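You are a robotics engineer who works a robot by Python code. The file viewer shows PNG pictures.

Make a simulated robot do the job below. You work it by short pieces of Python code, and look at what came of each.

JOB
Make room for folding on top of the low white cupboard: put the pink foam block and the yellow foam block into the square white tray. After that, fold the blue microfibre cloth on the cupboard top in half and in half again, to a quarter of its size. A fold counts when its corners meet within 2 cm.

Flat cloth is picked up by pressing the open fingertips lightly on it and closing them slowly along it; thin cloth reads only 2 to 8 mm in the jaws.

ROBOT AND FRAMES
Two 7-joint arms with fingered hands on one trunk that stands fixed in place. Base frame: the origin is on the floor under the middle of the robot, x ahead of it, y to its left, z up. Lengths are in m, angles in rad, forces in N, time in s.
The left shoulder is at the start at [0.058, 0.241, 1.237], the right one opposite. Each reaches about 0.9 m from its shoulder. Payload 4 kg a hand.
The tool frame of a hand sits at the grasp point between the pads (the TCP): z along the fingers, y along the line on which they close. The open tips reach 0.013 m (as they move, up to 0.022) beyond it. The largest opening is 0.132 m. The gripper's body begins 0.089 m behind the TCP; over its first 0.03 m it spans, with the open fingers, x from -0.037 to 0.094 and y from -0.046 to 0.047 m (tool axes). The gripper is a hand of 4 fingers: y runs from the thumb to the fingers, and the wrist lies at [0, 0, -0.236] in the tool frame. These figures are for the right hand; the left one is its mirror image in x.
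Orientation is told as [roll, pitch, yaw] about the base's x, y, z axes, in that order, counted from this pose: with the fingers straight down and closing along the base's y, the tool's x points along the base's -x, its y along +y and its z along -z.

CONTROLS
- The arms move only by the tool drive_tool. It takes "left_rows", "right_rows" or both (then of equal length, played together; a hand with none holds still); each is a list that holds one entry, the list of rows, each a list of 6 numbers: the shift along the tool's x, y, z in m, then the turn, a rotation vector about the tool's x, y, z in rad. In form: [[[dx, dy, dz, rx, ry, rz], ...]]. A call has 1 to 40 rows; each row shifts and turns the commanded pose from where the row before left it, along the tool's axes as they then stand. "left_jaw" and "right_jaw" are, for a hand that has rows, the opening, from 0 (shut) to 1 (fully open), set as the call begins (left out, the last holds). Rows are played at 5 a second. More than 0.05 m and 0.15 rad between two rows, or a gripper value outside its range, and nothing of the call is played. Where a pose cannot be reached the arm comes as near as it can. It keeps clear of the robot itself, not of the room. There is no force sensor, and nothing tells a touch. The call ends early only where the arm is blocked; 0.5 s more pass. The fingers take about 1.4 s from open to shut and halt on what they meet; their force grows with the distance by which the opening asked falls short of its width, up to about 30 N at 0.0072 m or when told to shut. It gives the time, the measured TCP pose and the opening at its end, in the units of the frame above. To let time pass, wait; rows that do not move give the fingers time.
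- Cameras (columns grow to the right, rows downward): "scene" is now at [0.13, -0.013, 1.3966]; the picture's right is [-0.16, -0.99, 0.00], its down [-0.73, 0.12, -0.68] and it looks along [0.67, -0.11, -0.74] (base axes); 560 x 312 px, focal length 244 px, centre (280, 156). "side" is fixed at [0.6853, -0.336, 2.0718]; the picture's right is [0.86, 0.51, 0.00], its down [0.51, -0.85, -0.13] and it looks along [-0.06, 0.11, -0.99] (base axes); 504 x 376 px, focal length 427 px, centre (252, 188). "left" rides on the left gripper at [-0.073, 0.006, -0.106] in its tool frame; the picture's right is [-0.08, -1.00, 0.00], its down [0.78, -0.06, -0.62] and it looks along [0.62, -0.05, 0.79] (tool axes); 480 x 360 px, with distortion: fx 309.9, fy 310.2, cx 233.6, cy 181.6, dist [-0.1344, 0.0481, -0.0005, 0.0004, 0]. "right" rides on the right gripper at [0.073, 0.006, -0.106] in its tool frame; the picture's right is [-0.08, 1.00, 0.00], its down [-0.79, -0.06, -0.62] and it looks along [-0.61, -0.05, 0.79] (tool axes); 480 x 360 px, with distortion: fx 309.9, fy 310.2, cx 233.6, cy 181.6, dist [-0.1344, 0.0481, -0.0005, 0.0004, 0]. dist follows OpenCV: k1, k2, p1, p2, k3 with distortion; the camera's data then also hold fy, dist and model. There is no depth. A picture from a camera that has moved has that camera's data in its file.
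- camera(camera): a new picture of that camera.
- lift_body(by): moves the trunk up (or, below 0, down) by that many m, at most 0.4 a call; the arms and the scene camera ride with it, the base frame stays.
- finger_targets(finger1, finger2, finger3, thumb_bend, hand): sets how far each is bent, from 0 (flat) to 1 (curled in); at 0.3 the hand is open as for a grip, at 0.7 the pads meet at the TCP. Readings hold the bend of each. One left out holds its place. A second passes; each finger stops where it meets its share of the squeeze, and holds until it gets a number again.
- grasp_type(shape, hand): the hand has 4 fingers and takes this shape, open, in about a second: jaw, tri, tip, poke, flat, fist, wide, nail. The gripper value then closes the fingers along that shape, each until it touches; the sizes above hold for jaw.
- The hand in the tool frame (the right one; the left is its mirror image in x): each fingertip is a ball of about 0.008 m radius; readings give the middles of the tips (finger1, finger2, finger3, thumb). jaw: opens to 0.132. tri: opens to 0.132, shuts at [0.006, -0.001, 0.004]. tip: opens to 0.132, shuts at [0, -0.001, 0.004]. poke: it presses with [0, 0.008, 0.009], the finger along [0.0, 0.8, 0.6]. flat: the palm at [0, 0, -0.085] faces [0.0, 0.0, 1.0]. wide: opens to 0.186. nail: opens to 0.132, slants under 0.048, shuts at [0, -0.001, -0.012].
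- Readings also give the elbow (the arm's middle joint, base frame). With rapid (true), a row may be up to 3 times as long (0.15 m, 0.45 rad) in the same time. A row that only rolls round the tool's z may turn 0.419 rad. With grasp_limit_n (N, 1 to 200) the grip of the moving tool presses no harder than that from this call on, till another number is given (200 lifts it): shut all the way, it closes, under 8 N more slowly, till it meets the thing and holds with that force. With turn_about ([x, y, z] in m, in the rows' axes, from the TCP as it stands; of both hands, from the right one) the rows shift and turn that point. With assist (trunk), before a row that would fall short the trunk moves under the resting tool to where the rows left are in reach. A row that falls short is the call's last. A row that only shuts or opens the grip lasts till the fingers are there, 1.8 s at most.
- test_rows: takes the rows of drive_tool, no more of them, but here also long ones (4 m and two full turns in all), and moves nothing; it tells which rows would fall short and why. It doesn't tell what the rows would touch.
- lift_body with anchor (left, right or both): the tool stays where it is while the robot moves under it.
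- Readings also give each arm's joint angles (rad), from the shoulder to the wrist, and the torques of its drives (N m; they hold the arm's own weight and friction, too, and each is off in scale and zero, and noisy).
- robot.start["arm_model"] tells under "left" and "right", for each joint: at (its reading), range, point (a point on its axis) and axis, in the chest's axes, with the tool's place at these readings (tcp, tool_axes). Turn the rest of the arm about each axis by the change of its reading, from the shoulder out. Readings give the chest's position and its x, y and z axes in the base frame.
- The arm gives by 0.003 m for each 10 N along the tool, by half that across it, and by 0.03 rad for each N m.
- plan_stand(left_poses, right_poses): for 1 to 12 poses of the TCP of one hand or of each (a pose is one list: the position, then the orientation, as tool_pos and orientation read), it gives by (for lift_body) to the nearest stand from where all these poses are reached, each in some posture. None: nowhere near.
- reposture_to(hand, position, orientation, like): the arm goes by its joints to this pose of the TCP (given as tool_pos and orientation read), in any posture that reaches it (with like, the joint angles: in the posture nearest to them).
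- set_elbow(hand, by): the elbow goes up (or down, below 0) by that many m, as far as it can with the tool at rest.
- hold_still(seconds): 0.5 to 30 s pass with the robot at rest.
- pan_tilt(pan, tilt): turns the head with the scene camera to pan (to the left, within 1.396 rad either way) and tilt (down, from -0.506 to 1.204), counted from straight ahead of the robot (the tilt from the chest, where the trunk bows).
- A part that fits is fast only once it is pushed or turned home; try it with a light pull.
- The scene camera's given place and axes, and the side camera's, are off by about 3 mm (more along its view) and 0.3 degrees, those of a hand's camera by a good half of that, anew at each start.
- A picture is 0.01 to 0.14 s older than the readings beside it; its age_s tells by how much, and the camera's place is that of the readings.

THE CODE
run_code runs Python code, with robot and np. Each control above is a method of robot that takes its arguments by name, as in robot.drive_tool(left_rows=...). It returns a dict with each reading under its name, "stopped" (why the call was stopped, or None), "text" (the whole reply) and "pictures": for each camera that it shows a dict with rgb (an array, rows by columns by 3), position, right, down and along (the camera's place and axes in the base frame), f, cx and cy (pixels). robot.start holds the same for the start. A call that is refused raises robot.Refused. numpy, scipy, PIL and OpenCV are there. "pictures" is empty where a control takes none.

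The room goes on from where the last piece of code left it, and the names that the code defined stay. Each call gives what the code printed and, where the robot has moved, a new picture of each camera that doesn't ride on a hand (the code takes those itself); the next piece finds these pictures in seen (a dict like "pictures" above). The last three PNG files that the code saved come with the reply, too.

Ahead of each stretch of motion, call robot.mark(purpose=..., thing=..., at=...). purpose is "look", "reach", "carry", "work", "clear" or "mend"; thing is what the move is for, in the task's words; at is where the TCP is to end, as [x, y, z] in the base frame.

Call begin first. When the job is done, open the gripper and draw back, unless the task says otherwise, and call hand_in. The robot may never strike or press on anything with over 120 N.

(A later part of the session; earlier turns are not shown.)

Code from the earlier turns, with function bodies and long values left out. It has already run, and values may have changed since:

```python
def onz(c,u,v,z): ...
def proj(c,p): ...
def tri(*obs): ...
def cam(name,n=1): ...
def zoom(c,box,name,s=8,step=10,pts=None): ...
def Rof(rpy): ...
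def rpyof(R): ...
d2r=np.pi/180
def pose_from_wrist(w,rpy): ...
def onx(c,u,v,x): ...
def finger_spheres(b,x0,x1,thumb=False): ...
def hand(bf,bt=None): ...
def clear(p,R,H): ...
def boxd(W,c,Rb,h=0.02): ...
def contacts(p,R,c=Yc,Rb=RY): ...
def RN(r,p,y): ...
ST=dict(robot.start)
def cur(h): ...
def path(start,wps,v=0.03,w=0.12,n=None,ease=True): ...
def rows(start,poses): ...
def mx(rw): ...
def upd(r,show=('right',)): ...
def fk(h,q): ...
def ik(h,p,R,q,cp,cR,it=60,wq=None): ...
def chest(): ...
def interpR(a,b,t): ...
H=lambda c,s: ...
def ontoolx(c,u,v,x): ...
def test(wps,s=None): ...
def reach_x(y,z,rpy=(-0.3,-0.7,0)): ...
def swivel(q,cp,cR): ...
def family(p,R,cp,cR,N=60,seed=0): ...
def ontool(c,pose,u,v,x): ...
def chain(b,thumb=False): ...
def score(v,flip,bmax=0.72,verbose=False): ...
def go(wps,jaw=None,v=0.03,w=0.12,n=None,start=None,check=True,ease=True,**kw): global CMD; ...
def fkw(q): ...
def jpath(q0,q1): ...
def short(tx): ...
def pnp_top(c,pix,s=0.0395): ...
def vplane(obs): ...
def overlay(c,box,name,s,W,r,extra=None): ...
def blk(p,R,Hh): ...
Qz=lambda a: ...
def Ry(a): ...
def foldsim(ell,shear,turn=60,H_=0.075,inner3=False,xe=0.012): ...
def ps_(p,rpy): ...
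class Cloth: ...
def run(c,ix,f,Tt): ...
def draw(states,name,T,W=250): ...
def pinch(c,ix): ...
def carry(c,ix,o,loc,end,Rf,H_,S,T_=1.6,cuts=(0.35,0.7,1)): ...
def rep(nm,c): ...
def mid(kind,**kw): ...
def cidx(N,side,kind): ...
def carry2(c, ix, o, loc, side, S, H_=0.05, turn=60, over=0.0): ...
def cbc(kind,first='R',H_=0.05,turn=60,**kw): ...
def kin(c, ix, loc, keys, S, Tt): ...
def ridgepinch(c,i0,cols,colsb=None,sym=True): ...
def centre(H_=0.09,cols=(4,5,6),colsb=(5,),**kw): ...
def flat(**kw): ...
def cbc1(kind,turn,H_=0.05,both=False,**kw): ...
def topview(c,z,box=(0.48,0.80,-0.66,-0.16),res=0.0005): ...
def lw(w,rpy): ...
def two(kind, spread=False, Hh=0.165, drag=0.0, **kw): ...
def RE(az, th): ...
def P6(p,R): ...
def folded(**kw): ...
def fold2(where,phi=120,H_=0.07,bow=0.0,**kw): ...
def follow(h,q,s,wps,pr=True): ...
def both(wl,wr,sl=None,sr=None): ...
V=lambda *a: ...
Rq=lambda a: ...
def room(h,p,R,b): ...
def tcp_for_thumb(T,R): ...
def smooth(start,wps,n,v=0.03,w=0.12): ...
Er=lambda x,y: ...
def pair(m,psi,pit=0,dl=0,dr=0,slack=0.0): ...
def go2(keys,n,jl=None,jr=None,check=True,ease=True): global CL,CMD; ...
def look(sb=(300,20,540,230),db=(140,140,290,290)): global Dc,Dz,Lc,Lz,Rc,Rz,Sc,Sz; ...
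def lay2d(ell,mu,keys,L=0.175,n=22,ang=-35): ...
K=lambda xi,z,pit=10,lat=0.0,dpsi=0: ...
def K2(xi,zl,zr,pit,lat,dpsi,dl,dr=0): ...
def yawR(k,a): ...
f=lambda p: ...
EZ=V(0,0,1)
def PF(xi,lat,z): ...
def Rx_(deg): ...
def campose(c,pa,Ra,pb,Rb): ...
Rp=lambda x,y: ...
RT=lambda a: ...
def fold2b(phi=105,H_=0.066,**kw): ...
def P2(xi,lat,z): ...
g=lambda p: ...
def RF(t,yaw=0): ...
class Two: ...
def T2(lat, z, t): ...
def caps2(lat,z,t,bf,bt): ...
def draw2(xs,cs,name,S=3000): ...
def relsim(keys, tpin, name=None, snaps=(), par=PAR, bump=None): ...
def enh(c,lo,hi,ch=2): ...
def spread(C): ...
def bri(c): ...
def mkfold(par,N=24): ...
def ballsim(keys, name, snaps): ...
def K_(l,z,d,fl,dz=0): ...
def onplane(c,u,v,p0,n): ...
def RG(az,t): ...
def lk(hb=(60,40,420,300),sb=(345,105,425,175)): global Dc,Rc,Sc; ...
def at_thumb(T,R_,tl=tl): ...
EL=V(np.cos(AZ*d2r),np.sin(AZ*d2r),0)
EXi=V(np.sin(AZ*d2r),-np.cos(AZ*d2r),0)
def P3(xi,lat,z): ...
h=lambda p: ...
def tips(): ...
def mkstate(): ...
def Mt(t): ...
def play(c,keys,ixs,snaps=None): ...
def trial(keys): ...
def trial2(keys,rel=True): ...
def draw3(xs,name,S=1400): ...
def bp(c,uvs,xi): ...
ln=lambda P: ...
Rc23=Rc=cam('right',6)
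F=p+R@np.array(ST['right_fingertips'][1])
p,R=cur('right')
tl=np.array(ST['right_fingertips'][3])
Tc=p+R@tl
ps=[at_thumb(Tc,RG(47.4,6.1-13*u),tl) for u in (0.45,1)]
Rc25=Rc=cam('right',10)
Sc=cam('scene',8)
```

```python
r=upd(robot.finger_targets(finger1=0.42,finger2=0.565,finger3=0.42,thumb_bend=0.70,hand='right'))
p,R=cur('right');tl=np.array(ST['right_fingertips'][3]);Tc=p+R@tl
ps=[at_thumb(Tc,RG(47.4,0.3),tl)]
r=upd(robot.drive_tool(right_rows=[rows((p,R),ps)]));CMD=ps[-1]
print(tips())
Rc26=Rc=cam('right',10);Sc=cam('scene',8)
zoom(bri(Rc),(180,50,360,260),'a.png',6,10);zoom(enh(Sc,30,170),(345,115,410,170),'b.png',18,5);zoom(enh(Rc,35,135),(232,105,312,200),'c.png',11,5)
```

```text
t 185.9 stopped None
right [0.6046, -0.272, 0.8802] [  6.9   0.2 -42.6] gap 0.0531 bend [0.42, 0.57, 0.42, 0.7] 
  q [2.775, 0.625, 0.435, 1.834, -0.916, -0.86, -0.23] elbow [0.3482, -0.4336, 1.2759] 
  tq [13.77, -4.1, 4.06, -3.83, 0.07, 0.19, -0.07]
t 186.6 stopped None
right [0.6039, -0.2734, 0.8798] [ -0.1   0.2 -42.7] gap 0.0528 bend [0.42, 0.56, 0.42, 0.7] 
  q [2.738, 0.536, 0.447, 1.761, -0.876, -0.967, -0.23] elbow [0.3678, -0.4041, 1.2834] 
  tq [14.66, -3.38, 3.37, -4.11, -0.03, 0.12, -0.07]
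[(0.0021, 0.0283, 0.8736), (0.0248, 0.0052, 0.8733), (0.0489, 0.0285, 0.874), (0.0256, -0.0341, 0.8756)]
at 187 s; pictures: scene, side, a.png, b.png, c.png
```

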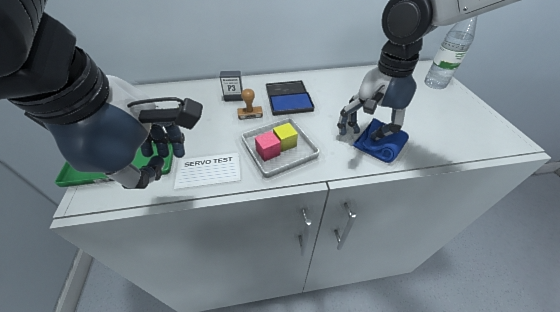

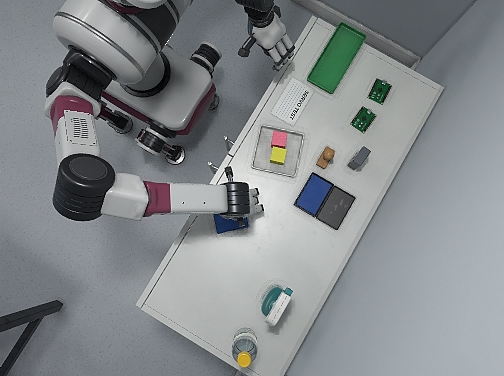

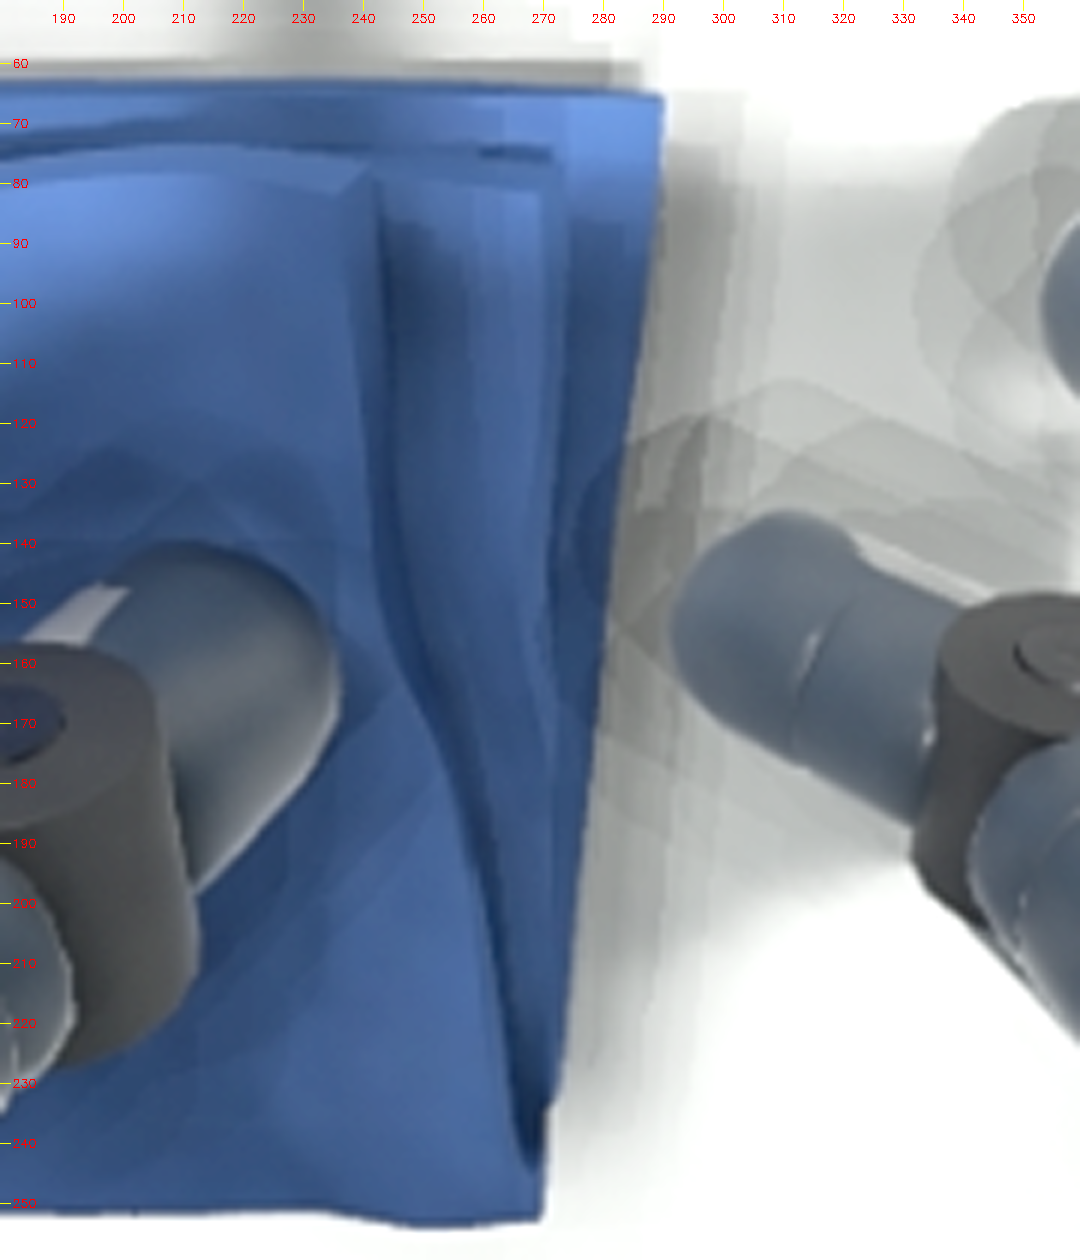

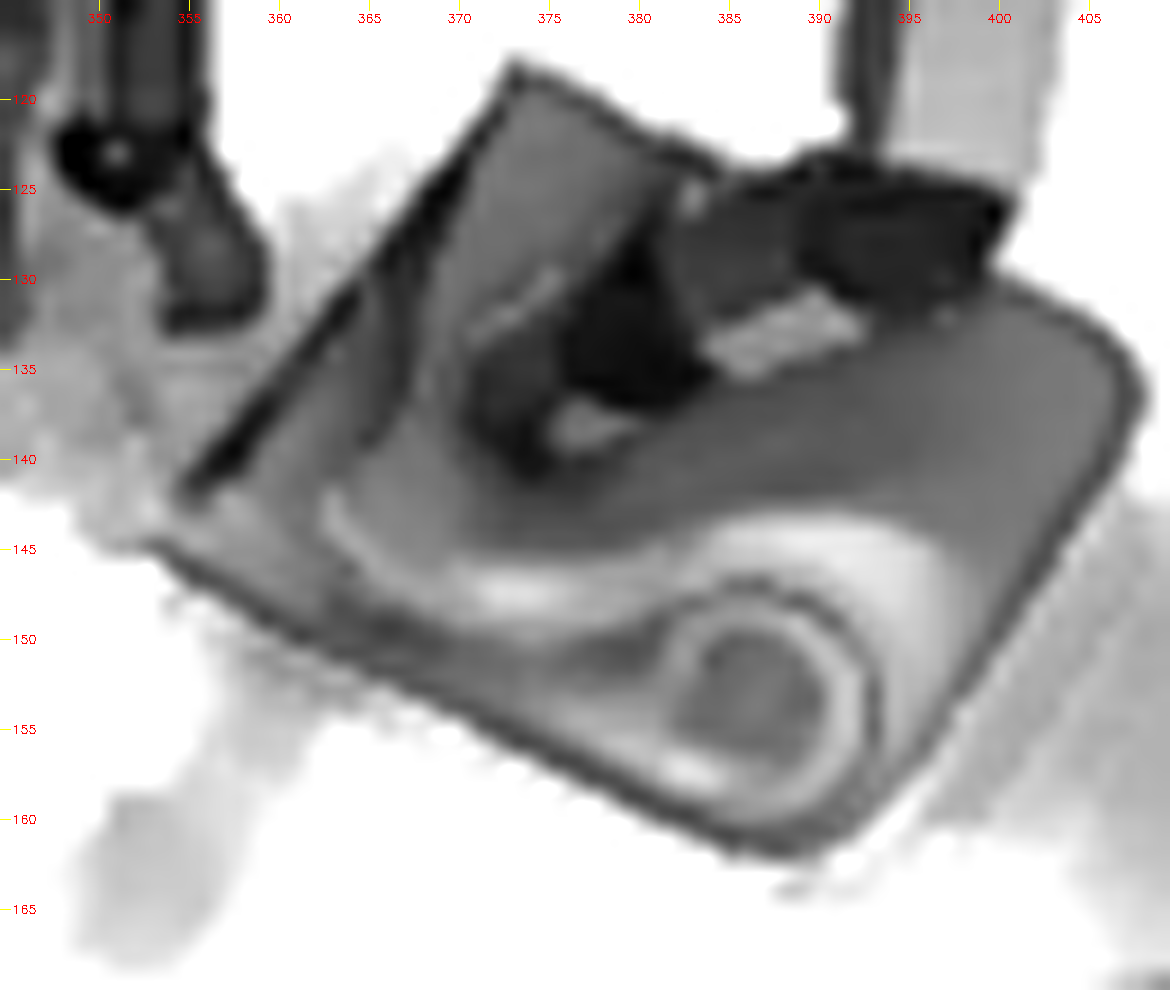

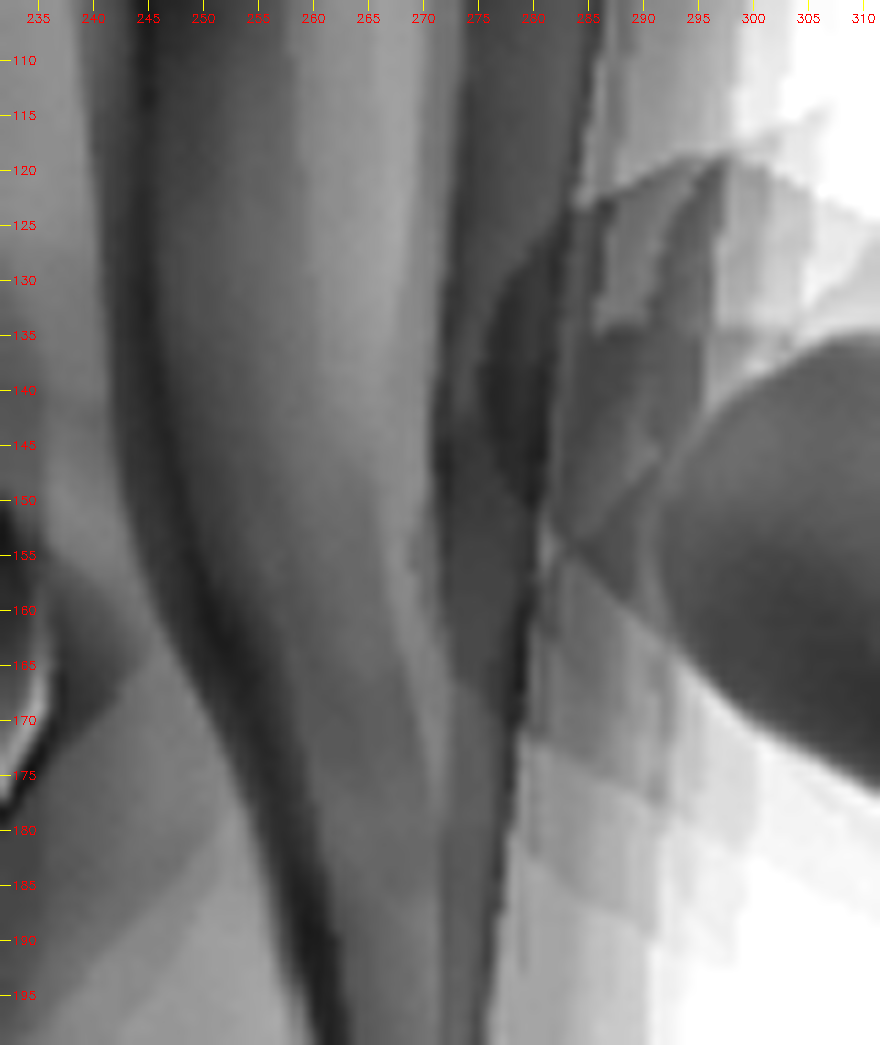

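```python
r=upd(robot.finger_targets(finger1=0.42,finger2=0.64,finger3=0.42,thumb_bend=0.70,hand='right'))
print(tips())
Rc27=Rc=cam('right',10);Sc=cam('scene',8)
zoom(bri(Rc),(180,50,360,260),'a.png',6,10);zoom(enh(Sc,30,170),(345,115,410,170),'b.png',18,5);zoom(enh(Rc,35,135),(232,105,312,200),'c.png',11,5)
```

```text
t 187.6 stopped None
right [0.604, -0.2716, 0.8786] [ -0.1   0.1 -42.6] gap 0.0528 bend [0.42, 0.64, 0.42, 0.7] 
  q [2.737, 0.536, 0.445, 1.765, -0.878, -0.962, -0.229] elbow [0.3678, -0.4041, 1.2834] 
  tq [14.29, -2.87, 3.74, -4.07, 0.09, 0.0, -0.07]
[(0.0009, 0.0297, 0.8723), (0.0244, -0.0074, 0.8722), (0.0477, 0.0299, 0.8729), (0.0245, -0.0328, 0.8744)]
at 188 s; pictures: scene, side, a.png, b.png, c.png
```

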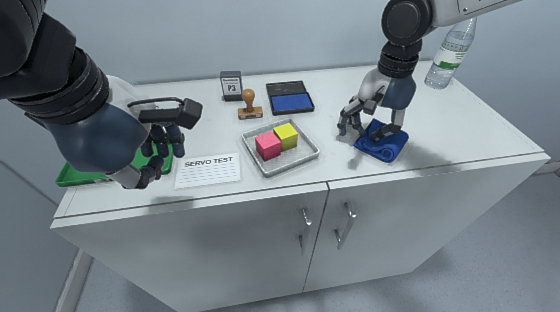

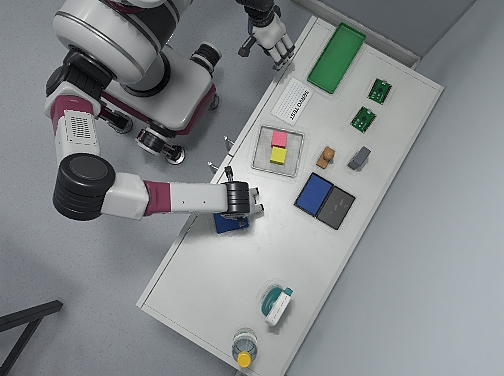

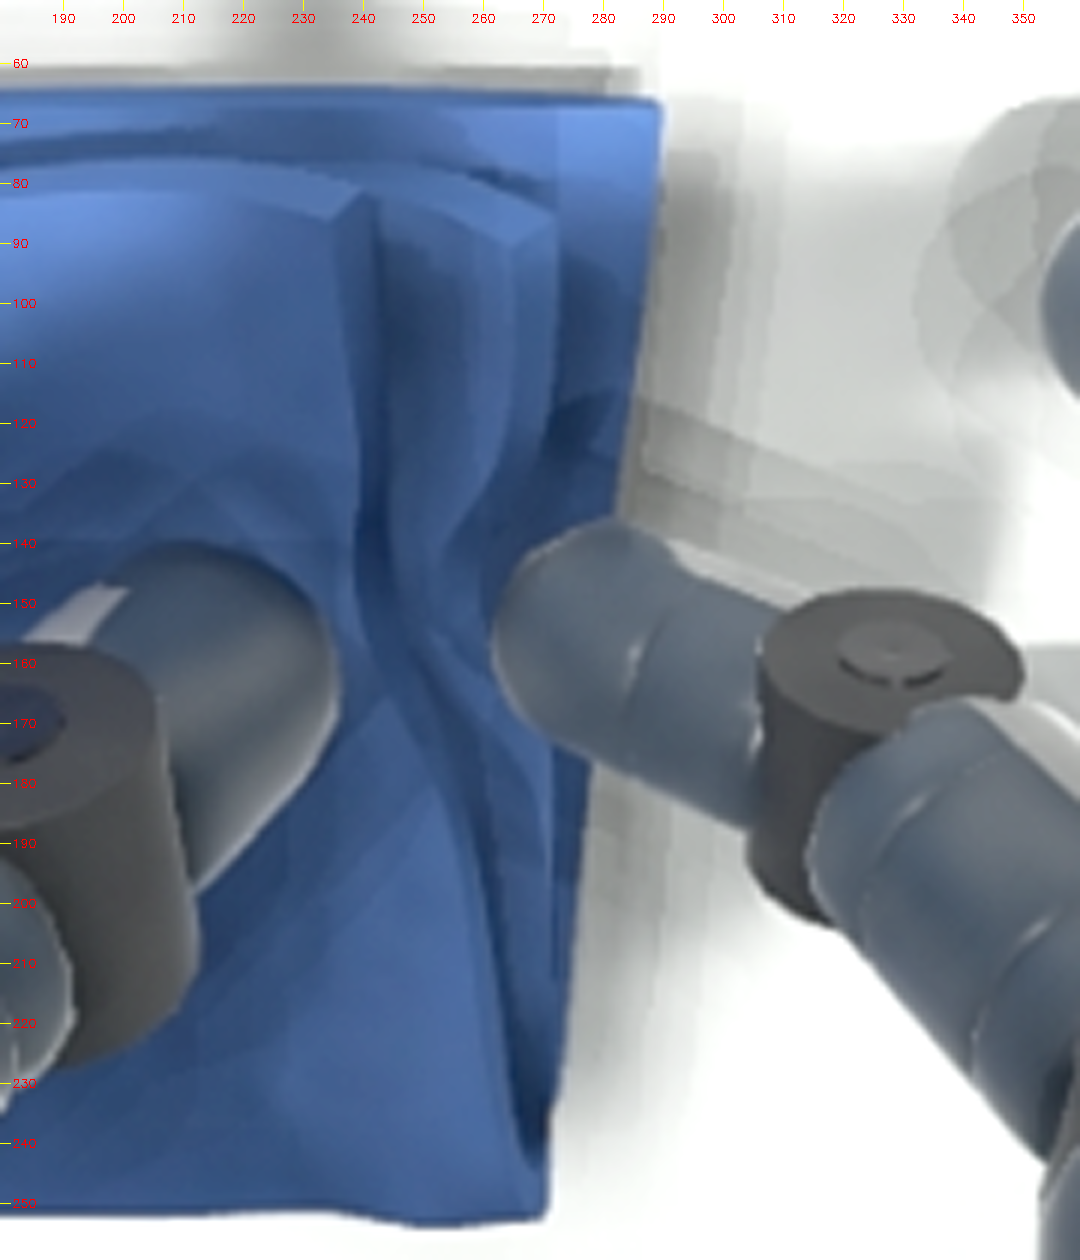

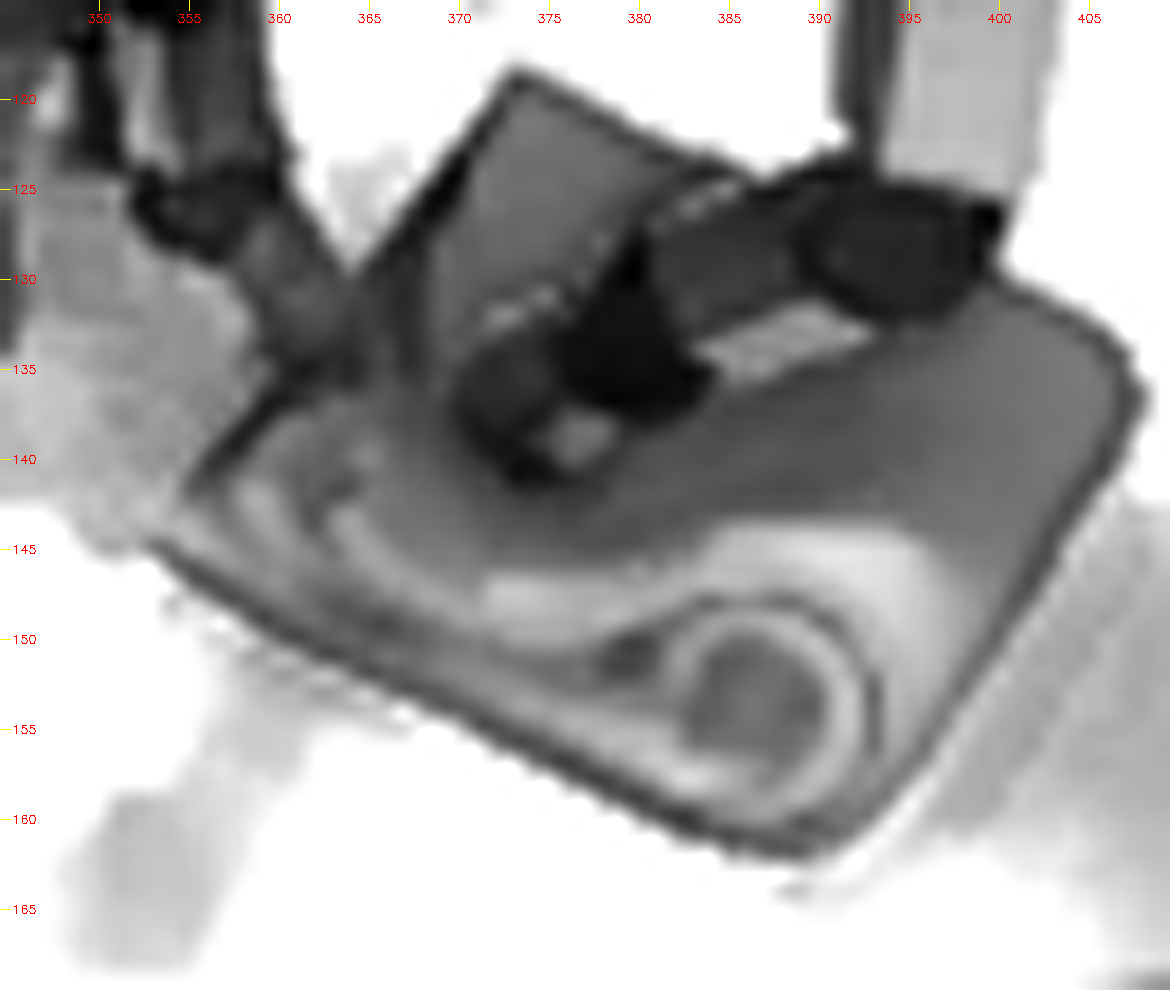

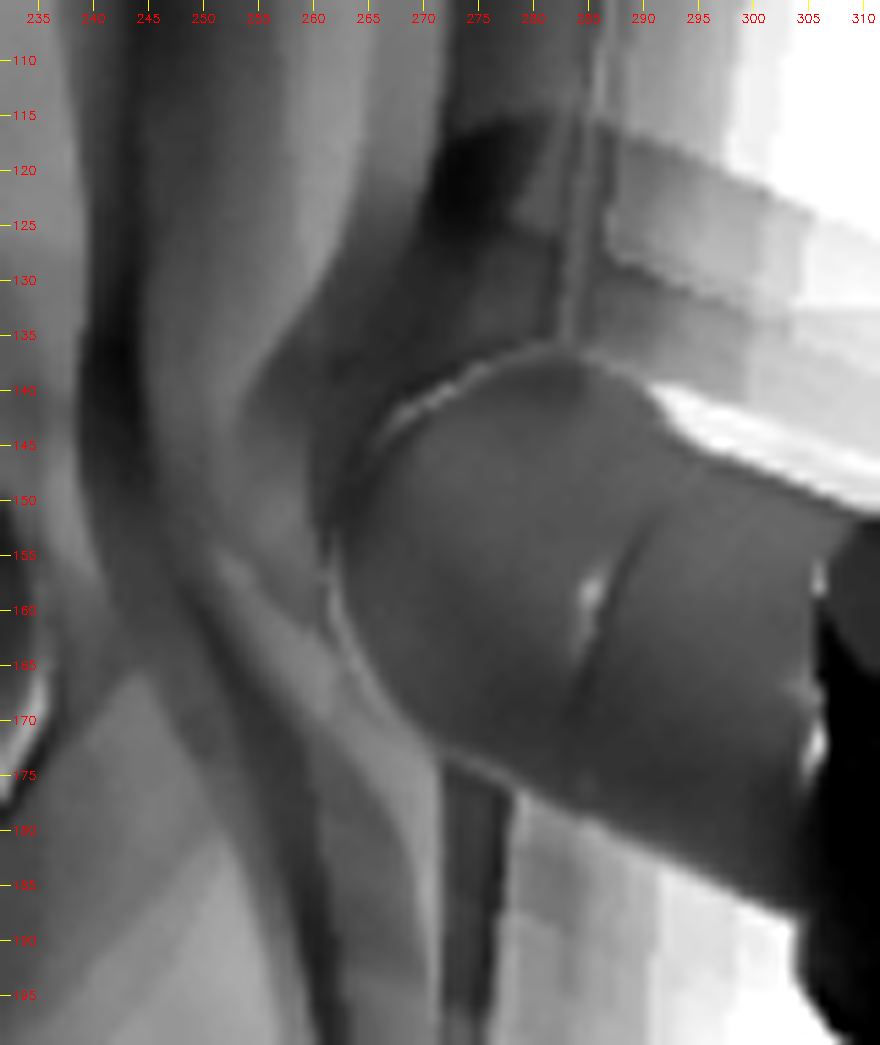

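```python
r=upd(robot.finger_targets(finger1=0.42,finger2=0.75,finger3=0.42,thumb_bend=0.71,hand='right'))
print(tips(),ST['right_fingertips'])
Rc28=Rc=cam('right',8);Sc28=Sc=cam('scene',8);P28=cur('right')
zoom(bri(Rc),(180,50,360,260),'a.png',6,10);zoom(enh(Sc,30,170),(345,115,410,170),'b.png',18,5);zoom(enh(Rc,25,135),(215,105,295,200),'c.png',11,5)
```

```text
t 188.9 stopped None
right [0.604, -0.2715, 0.8786] [ -0.2   0.1 -42.7] gap 0.0538 bend [0.42, 0.71, 0.42, 0.69] 
  q [2.737, 0.536, 0.445, 1.765, -0.878, -0.962, -0.229] elbow [0.3678, -0.4041, 1.2834] 
  tq [14.44, -2.93, 3.59, -4.07, 0.06, 0.0, -0.1]
[(0.0009, 0.0298, 0.8723), (0.0245, -0.0174, 0.8758), (0.0477, 0.0299, 0.8728), (0.024, -0.0359, 0.8746)] [[0.0233, 0.0542, 0.0062], [-0.0001, 0.0069, 0.0028], [-0.0235, 0.0541, 0.0056], [0.0005, -0.0116, 0.004]]
at 189 s; pictures: scene, side, a.png, b.png, c.png
```

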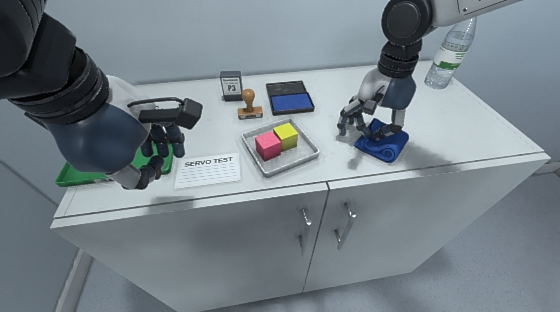

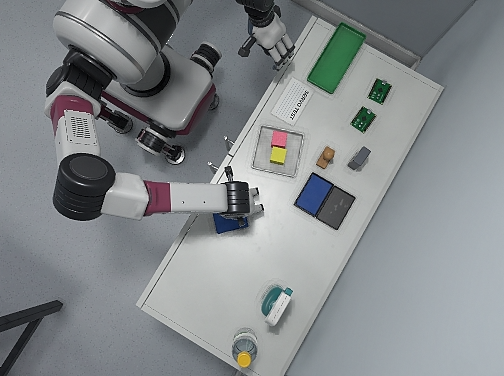

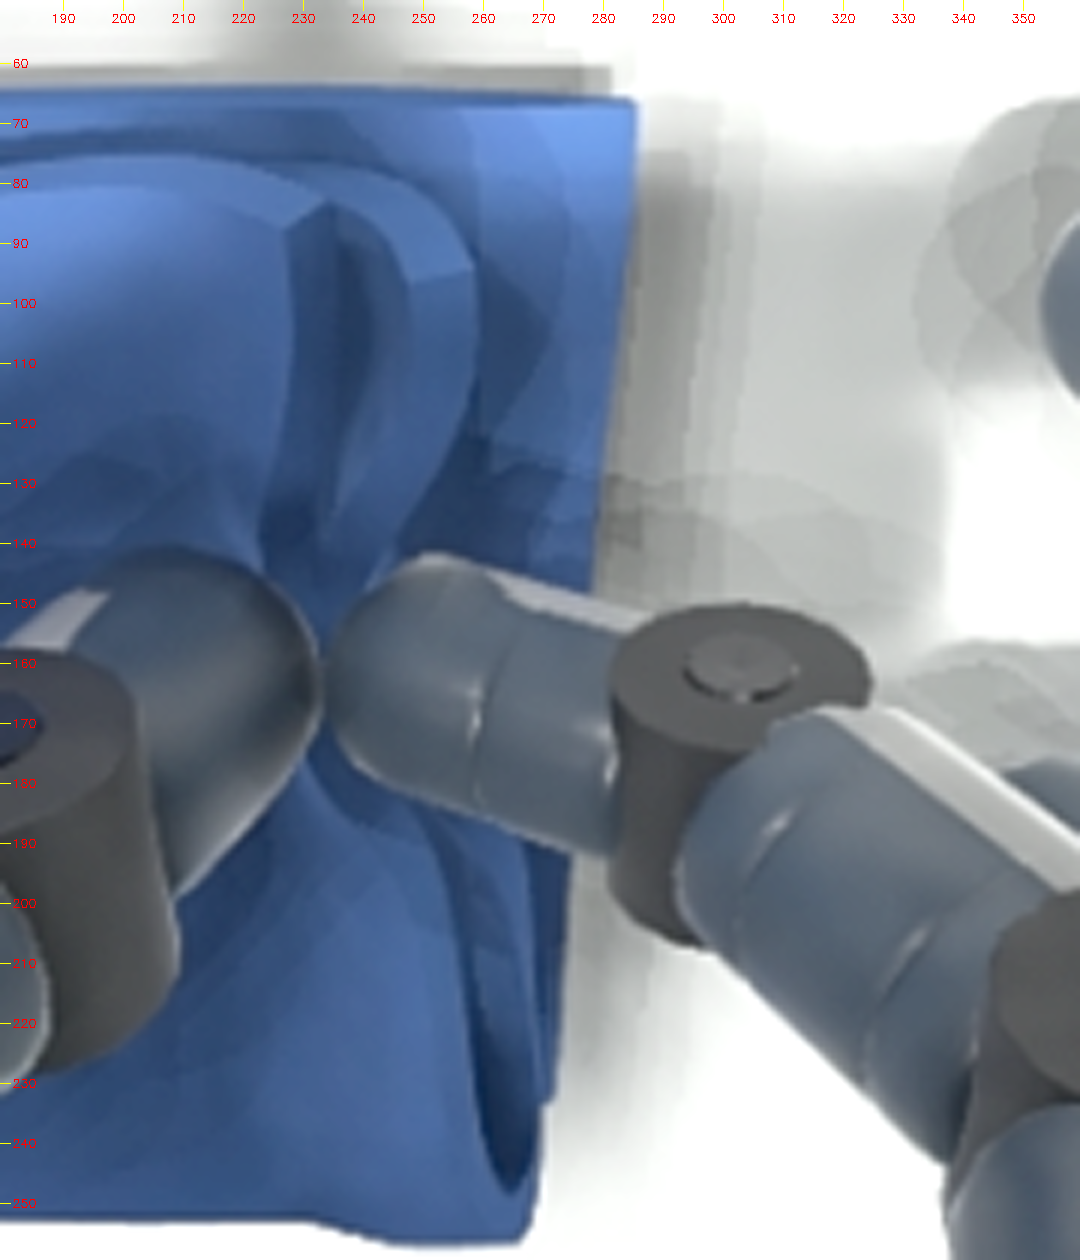

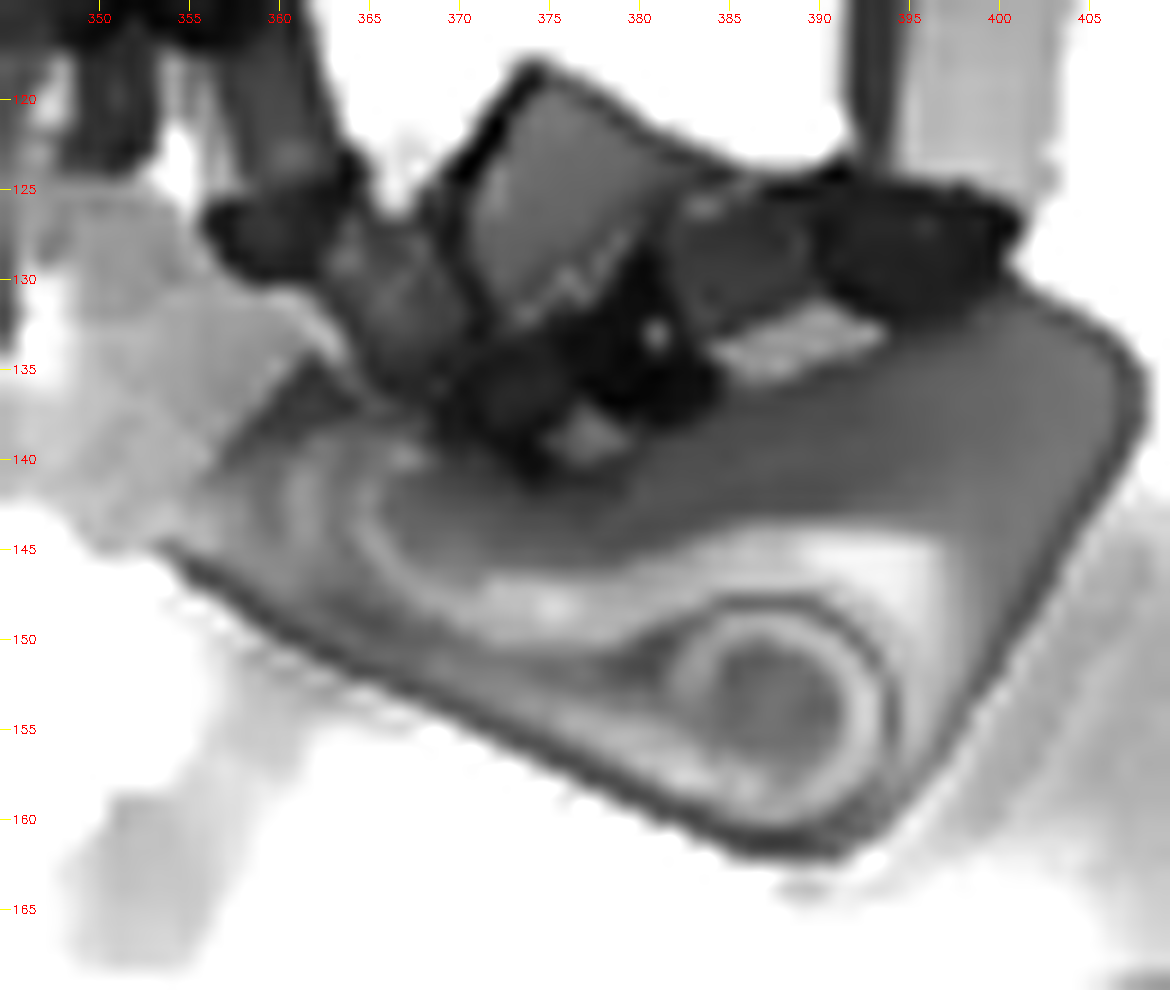

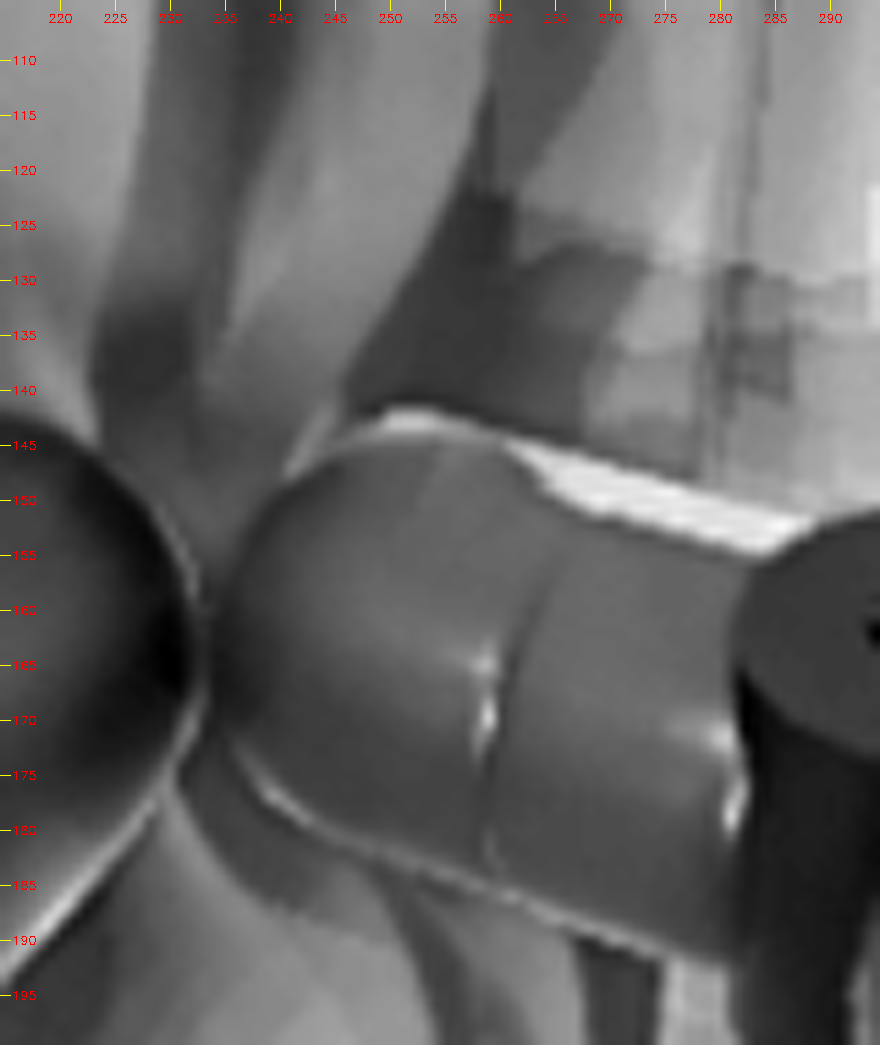

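```python
p,R=cur('right');pc=(np.array(ST['right_fingertips'][1])+np.array(ST['right_fingertips'][3]))/2;Pc=p+R@pc;print(h(Pc))
wp=[at_thumb(Pc-EL*0.003+EZ*0.014,RG(47.3,7),pc),at_thumb(Pc-EL*0.005+EZ*0.034,RG(47.3,22),pc)]
robot.mark(purpose='work',thing='blue microfibre cloth',at=[float(a) for a in wp[-1][0]])
r=go(wp,n=6,start=(p,R))
print(tips(),ST['right_fingertips'])
Rc29=Rc=cam('right',6);Sc29=Sc=cam('scene',8);P29=cur('right')
zoom(bri(Rc),(60,10,420,290),'a.png',4,20);zoom(enh(Sc,30,170),(345,108,410,168),'b.png',18,5)
```

```text
(0.0243, -0.0266, 0.8752)
t 190.6 stopped None
right [0.6021, -0.2734, 0.912] [-21.9  -0.1 -42.7] gap 0.0542 bend [0.42, 0.73, 0.42, 0.69] 
  q [2.639, 0.302, 0.475, 1.494, -0.778, -1.375, -0.271] elbow [0.4085, -0.3288, 1.2797] 
  tq [16.1, -0.39, 2.11, -4.63, -0.12, -0.29, -0.06]
rows (6, np.float64(0.008), np.float64(0.091)) err [0.0008 0.001  0.0005] [ 0.  -0.2 -0. ] ["right joints allow a turn about the tool's z of: [3.316, -2.967]"]
[(0.0009, 0.0209, 0.886), (0.0247, -0.0244, 0.9089), (0.0477, 0.0213, 0.8867), (0.0239, -0.0392, 0.9126)] [[0.0233, 0.0542, 0.0062], [-0.0003, 0.0035, 0.0019], [-0.0235, 0.0541, 0.0056], [0.0005, -0.0116, 0.004]]
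at 191 s; pictures: scene, side, a.png, b.png
```

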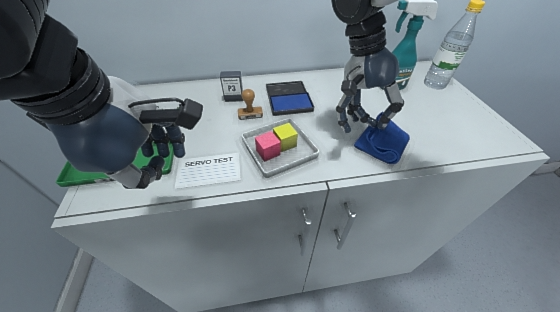

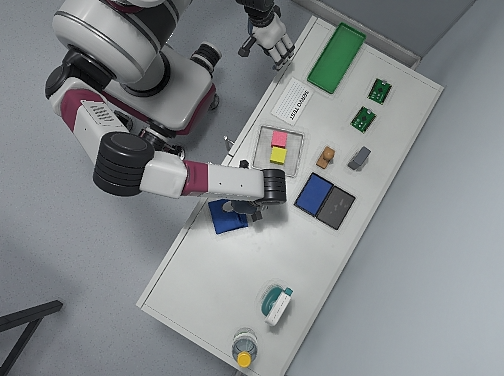

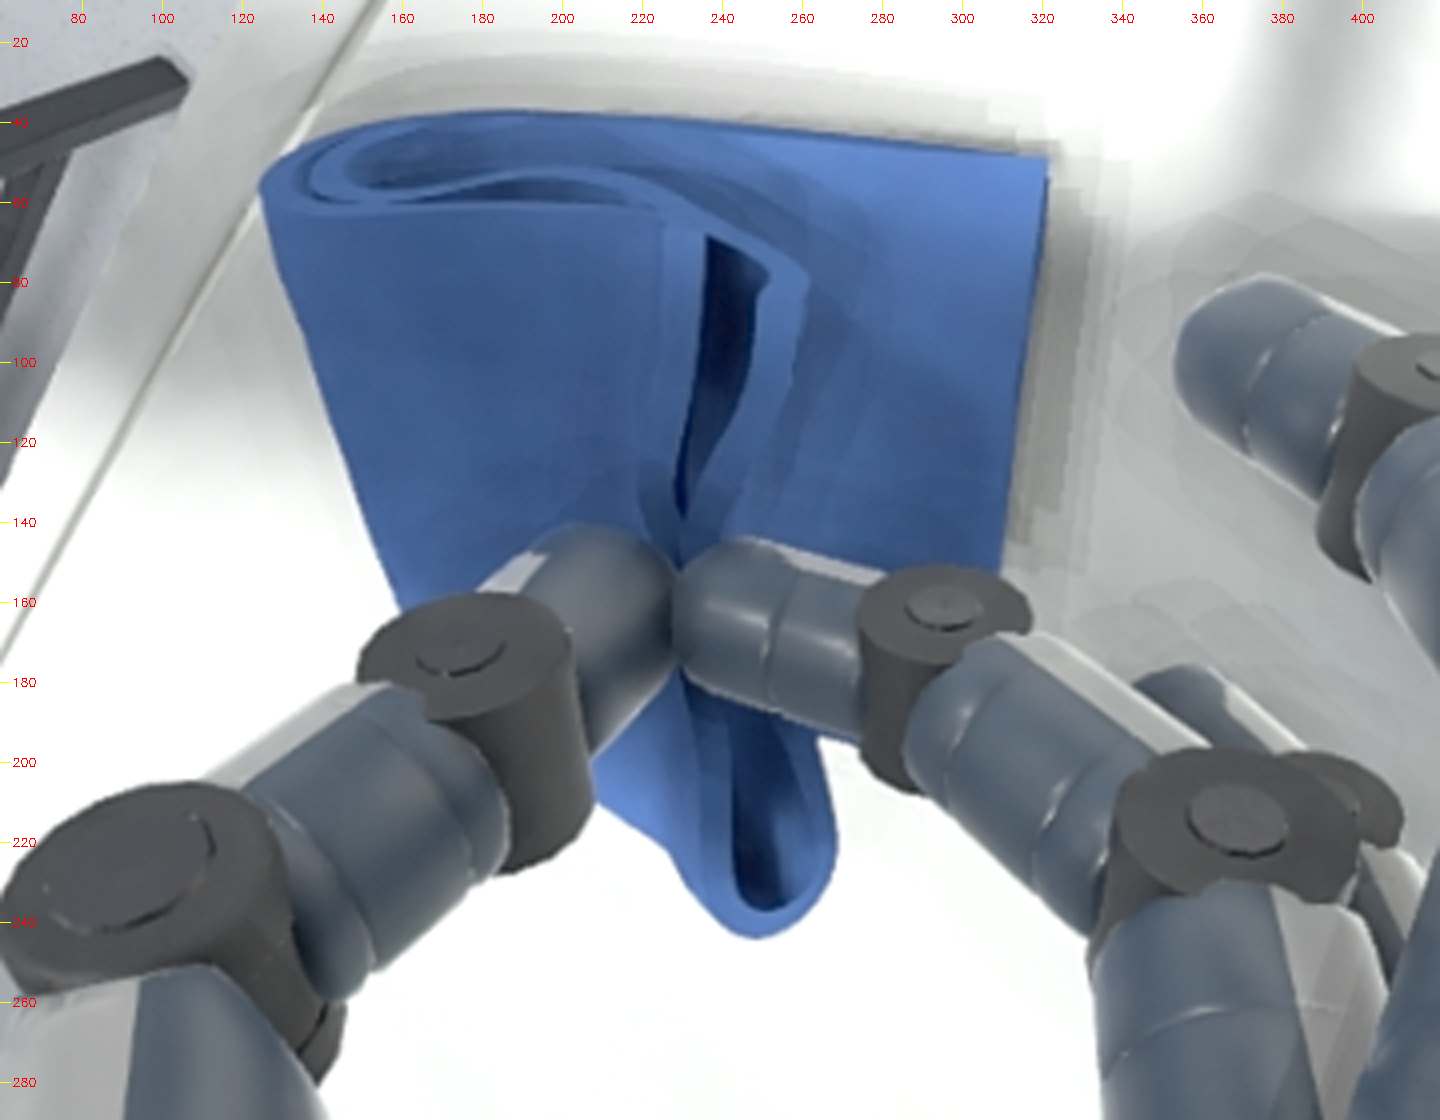

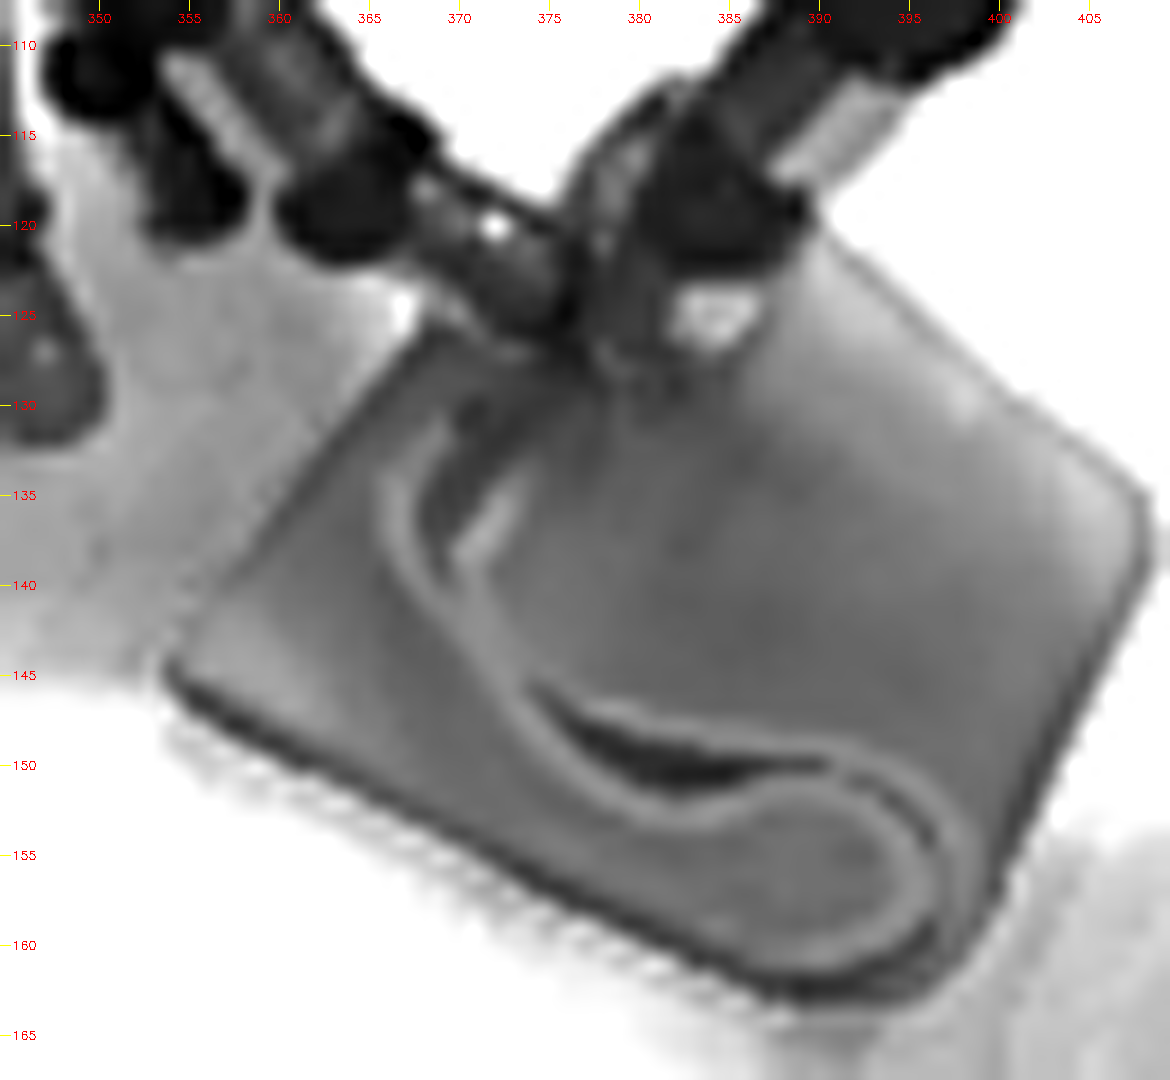

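```python
pc=(np.array(ST['right_fingertips'][1])+np.array(ST['right_fingertips'][3]))/2
TL28=onz(Rc28,285.3,66,0.862);TL29=onz(Rc,321,48.5,0.862);p,R=cur('right')
print('TL at pickup',h(TL28),'now',h(TL29),'pinch pickup',h(P28[0]+P28[1]@pc),'now',h(p+R@pc))
q,e=tri((Rc,197,53),(Sc,382,152.7));print('belly',h(q),e)
REL=P28[0]+P28[1]@pc-TL28;REL[2]=0
GOAL=TL29+REL+EL*0.0165+EXi*0.004;GOAL[2]=0.9085;print('goal',h(GOAL))
E9=at_thumb(GOAL-EL*0.002,RG(45.5,22),pc)
robot.mark(purpose='work',thing='blue microfibre cloth',at=[float(a) for a in E9[0]])
r=go([E9],n=4,ease=False,start=(p,R))
print(tips(),ST['right_fingertips'])
Rc30=Rc=cam('right',6);Sc30=Sc=cam('scene',8);P30=cur('right')
zoom(bri(Rc),(60,10,420,290),'a.png',4,20);zoom(enh(Sc,30,170),(345,108,410,168),'b.png',18,5)
```

```text
TL at pickup (-0.008, -0.0029, 0.862) now (-0.0093, -0.0041, 0.862) pinch pickup (0.0244, -0.0283, 0.8757) now (0.0243, -0.0318, 0.9108)
belly (-0.007, -0.0634, 0.8709) [0.0005, 0.0005]
goal (0.0271, -0.0131, 0.9085)
t 191.7 stopped None
right [0.6159, -0.2647, 0.909] [-22.2  -0.1 -44.4] gap 0.0542 bend [0.42, 0.73, 0.42, 0.69] 
  q [2.595, 0.267, 0.485, 1.408, -0.75, -1.403, -0.269] elbow [0.421, -0.3212, 1.2707] 
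  tq [17.01, -0.26, 2.4, -4.83, -0.03, -0.31, -0.1]
rows (4, np.float64(0.004), np.float64(0.008)) err [ 0.0002 -0.0016 -0.0007] [-0.2  0.1  0.1] ["right joints allow a turn about the tool's z of: [3.316, -2.967]"]
[(0.0064, 0.0372, 0.8828), (0.0289, -0.0087, 0.9059), (0.0532, 0.0362, 0.8834), (0.0277, -0.0234, 0.9097)] [[0.0233, 0.0542, 0.0062], [-0.0003, 0.0035, 0.0019], [-0.0235, 0.0541, 0.0056], [0.0005, -0.0116, 0.004]]
at 192 s; pictures: scene, side, a.png, b.png
```

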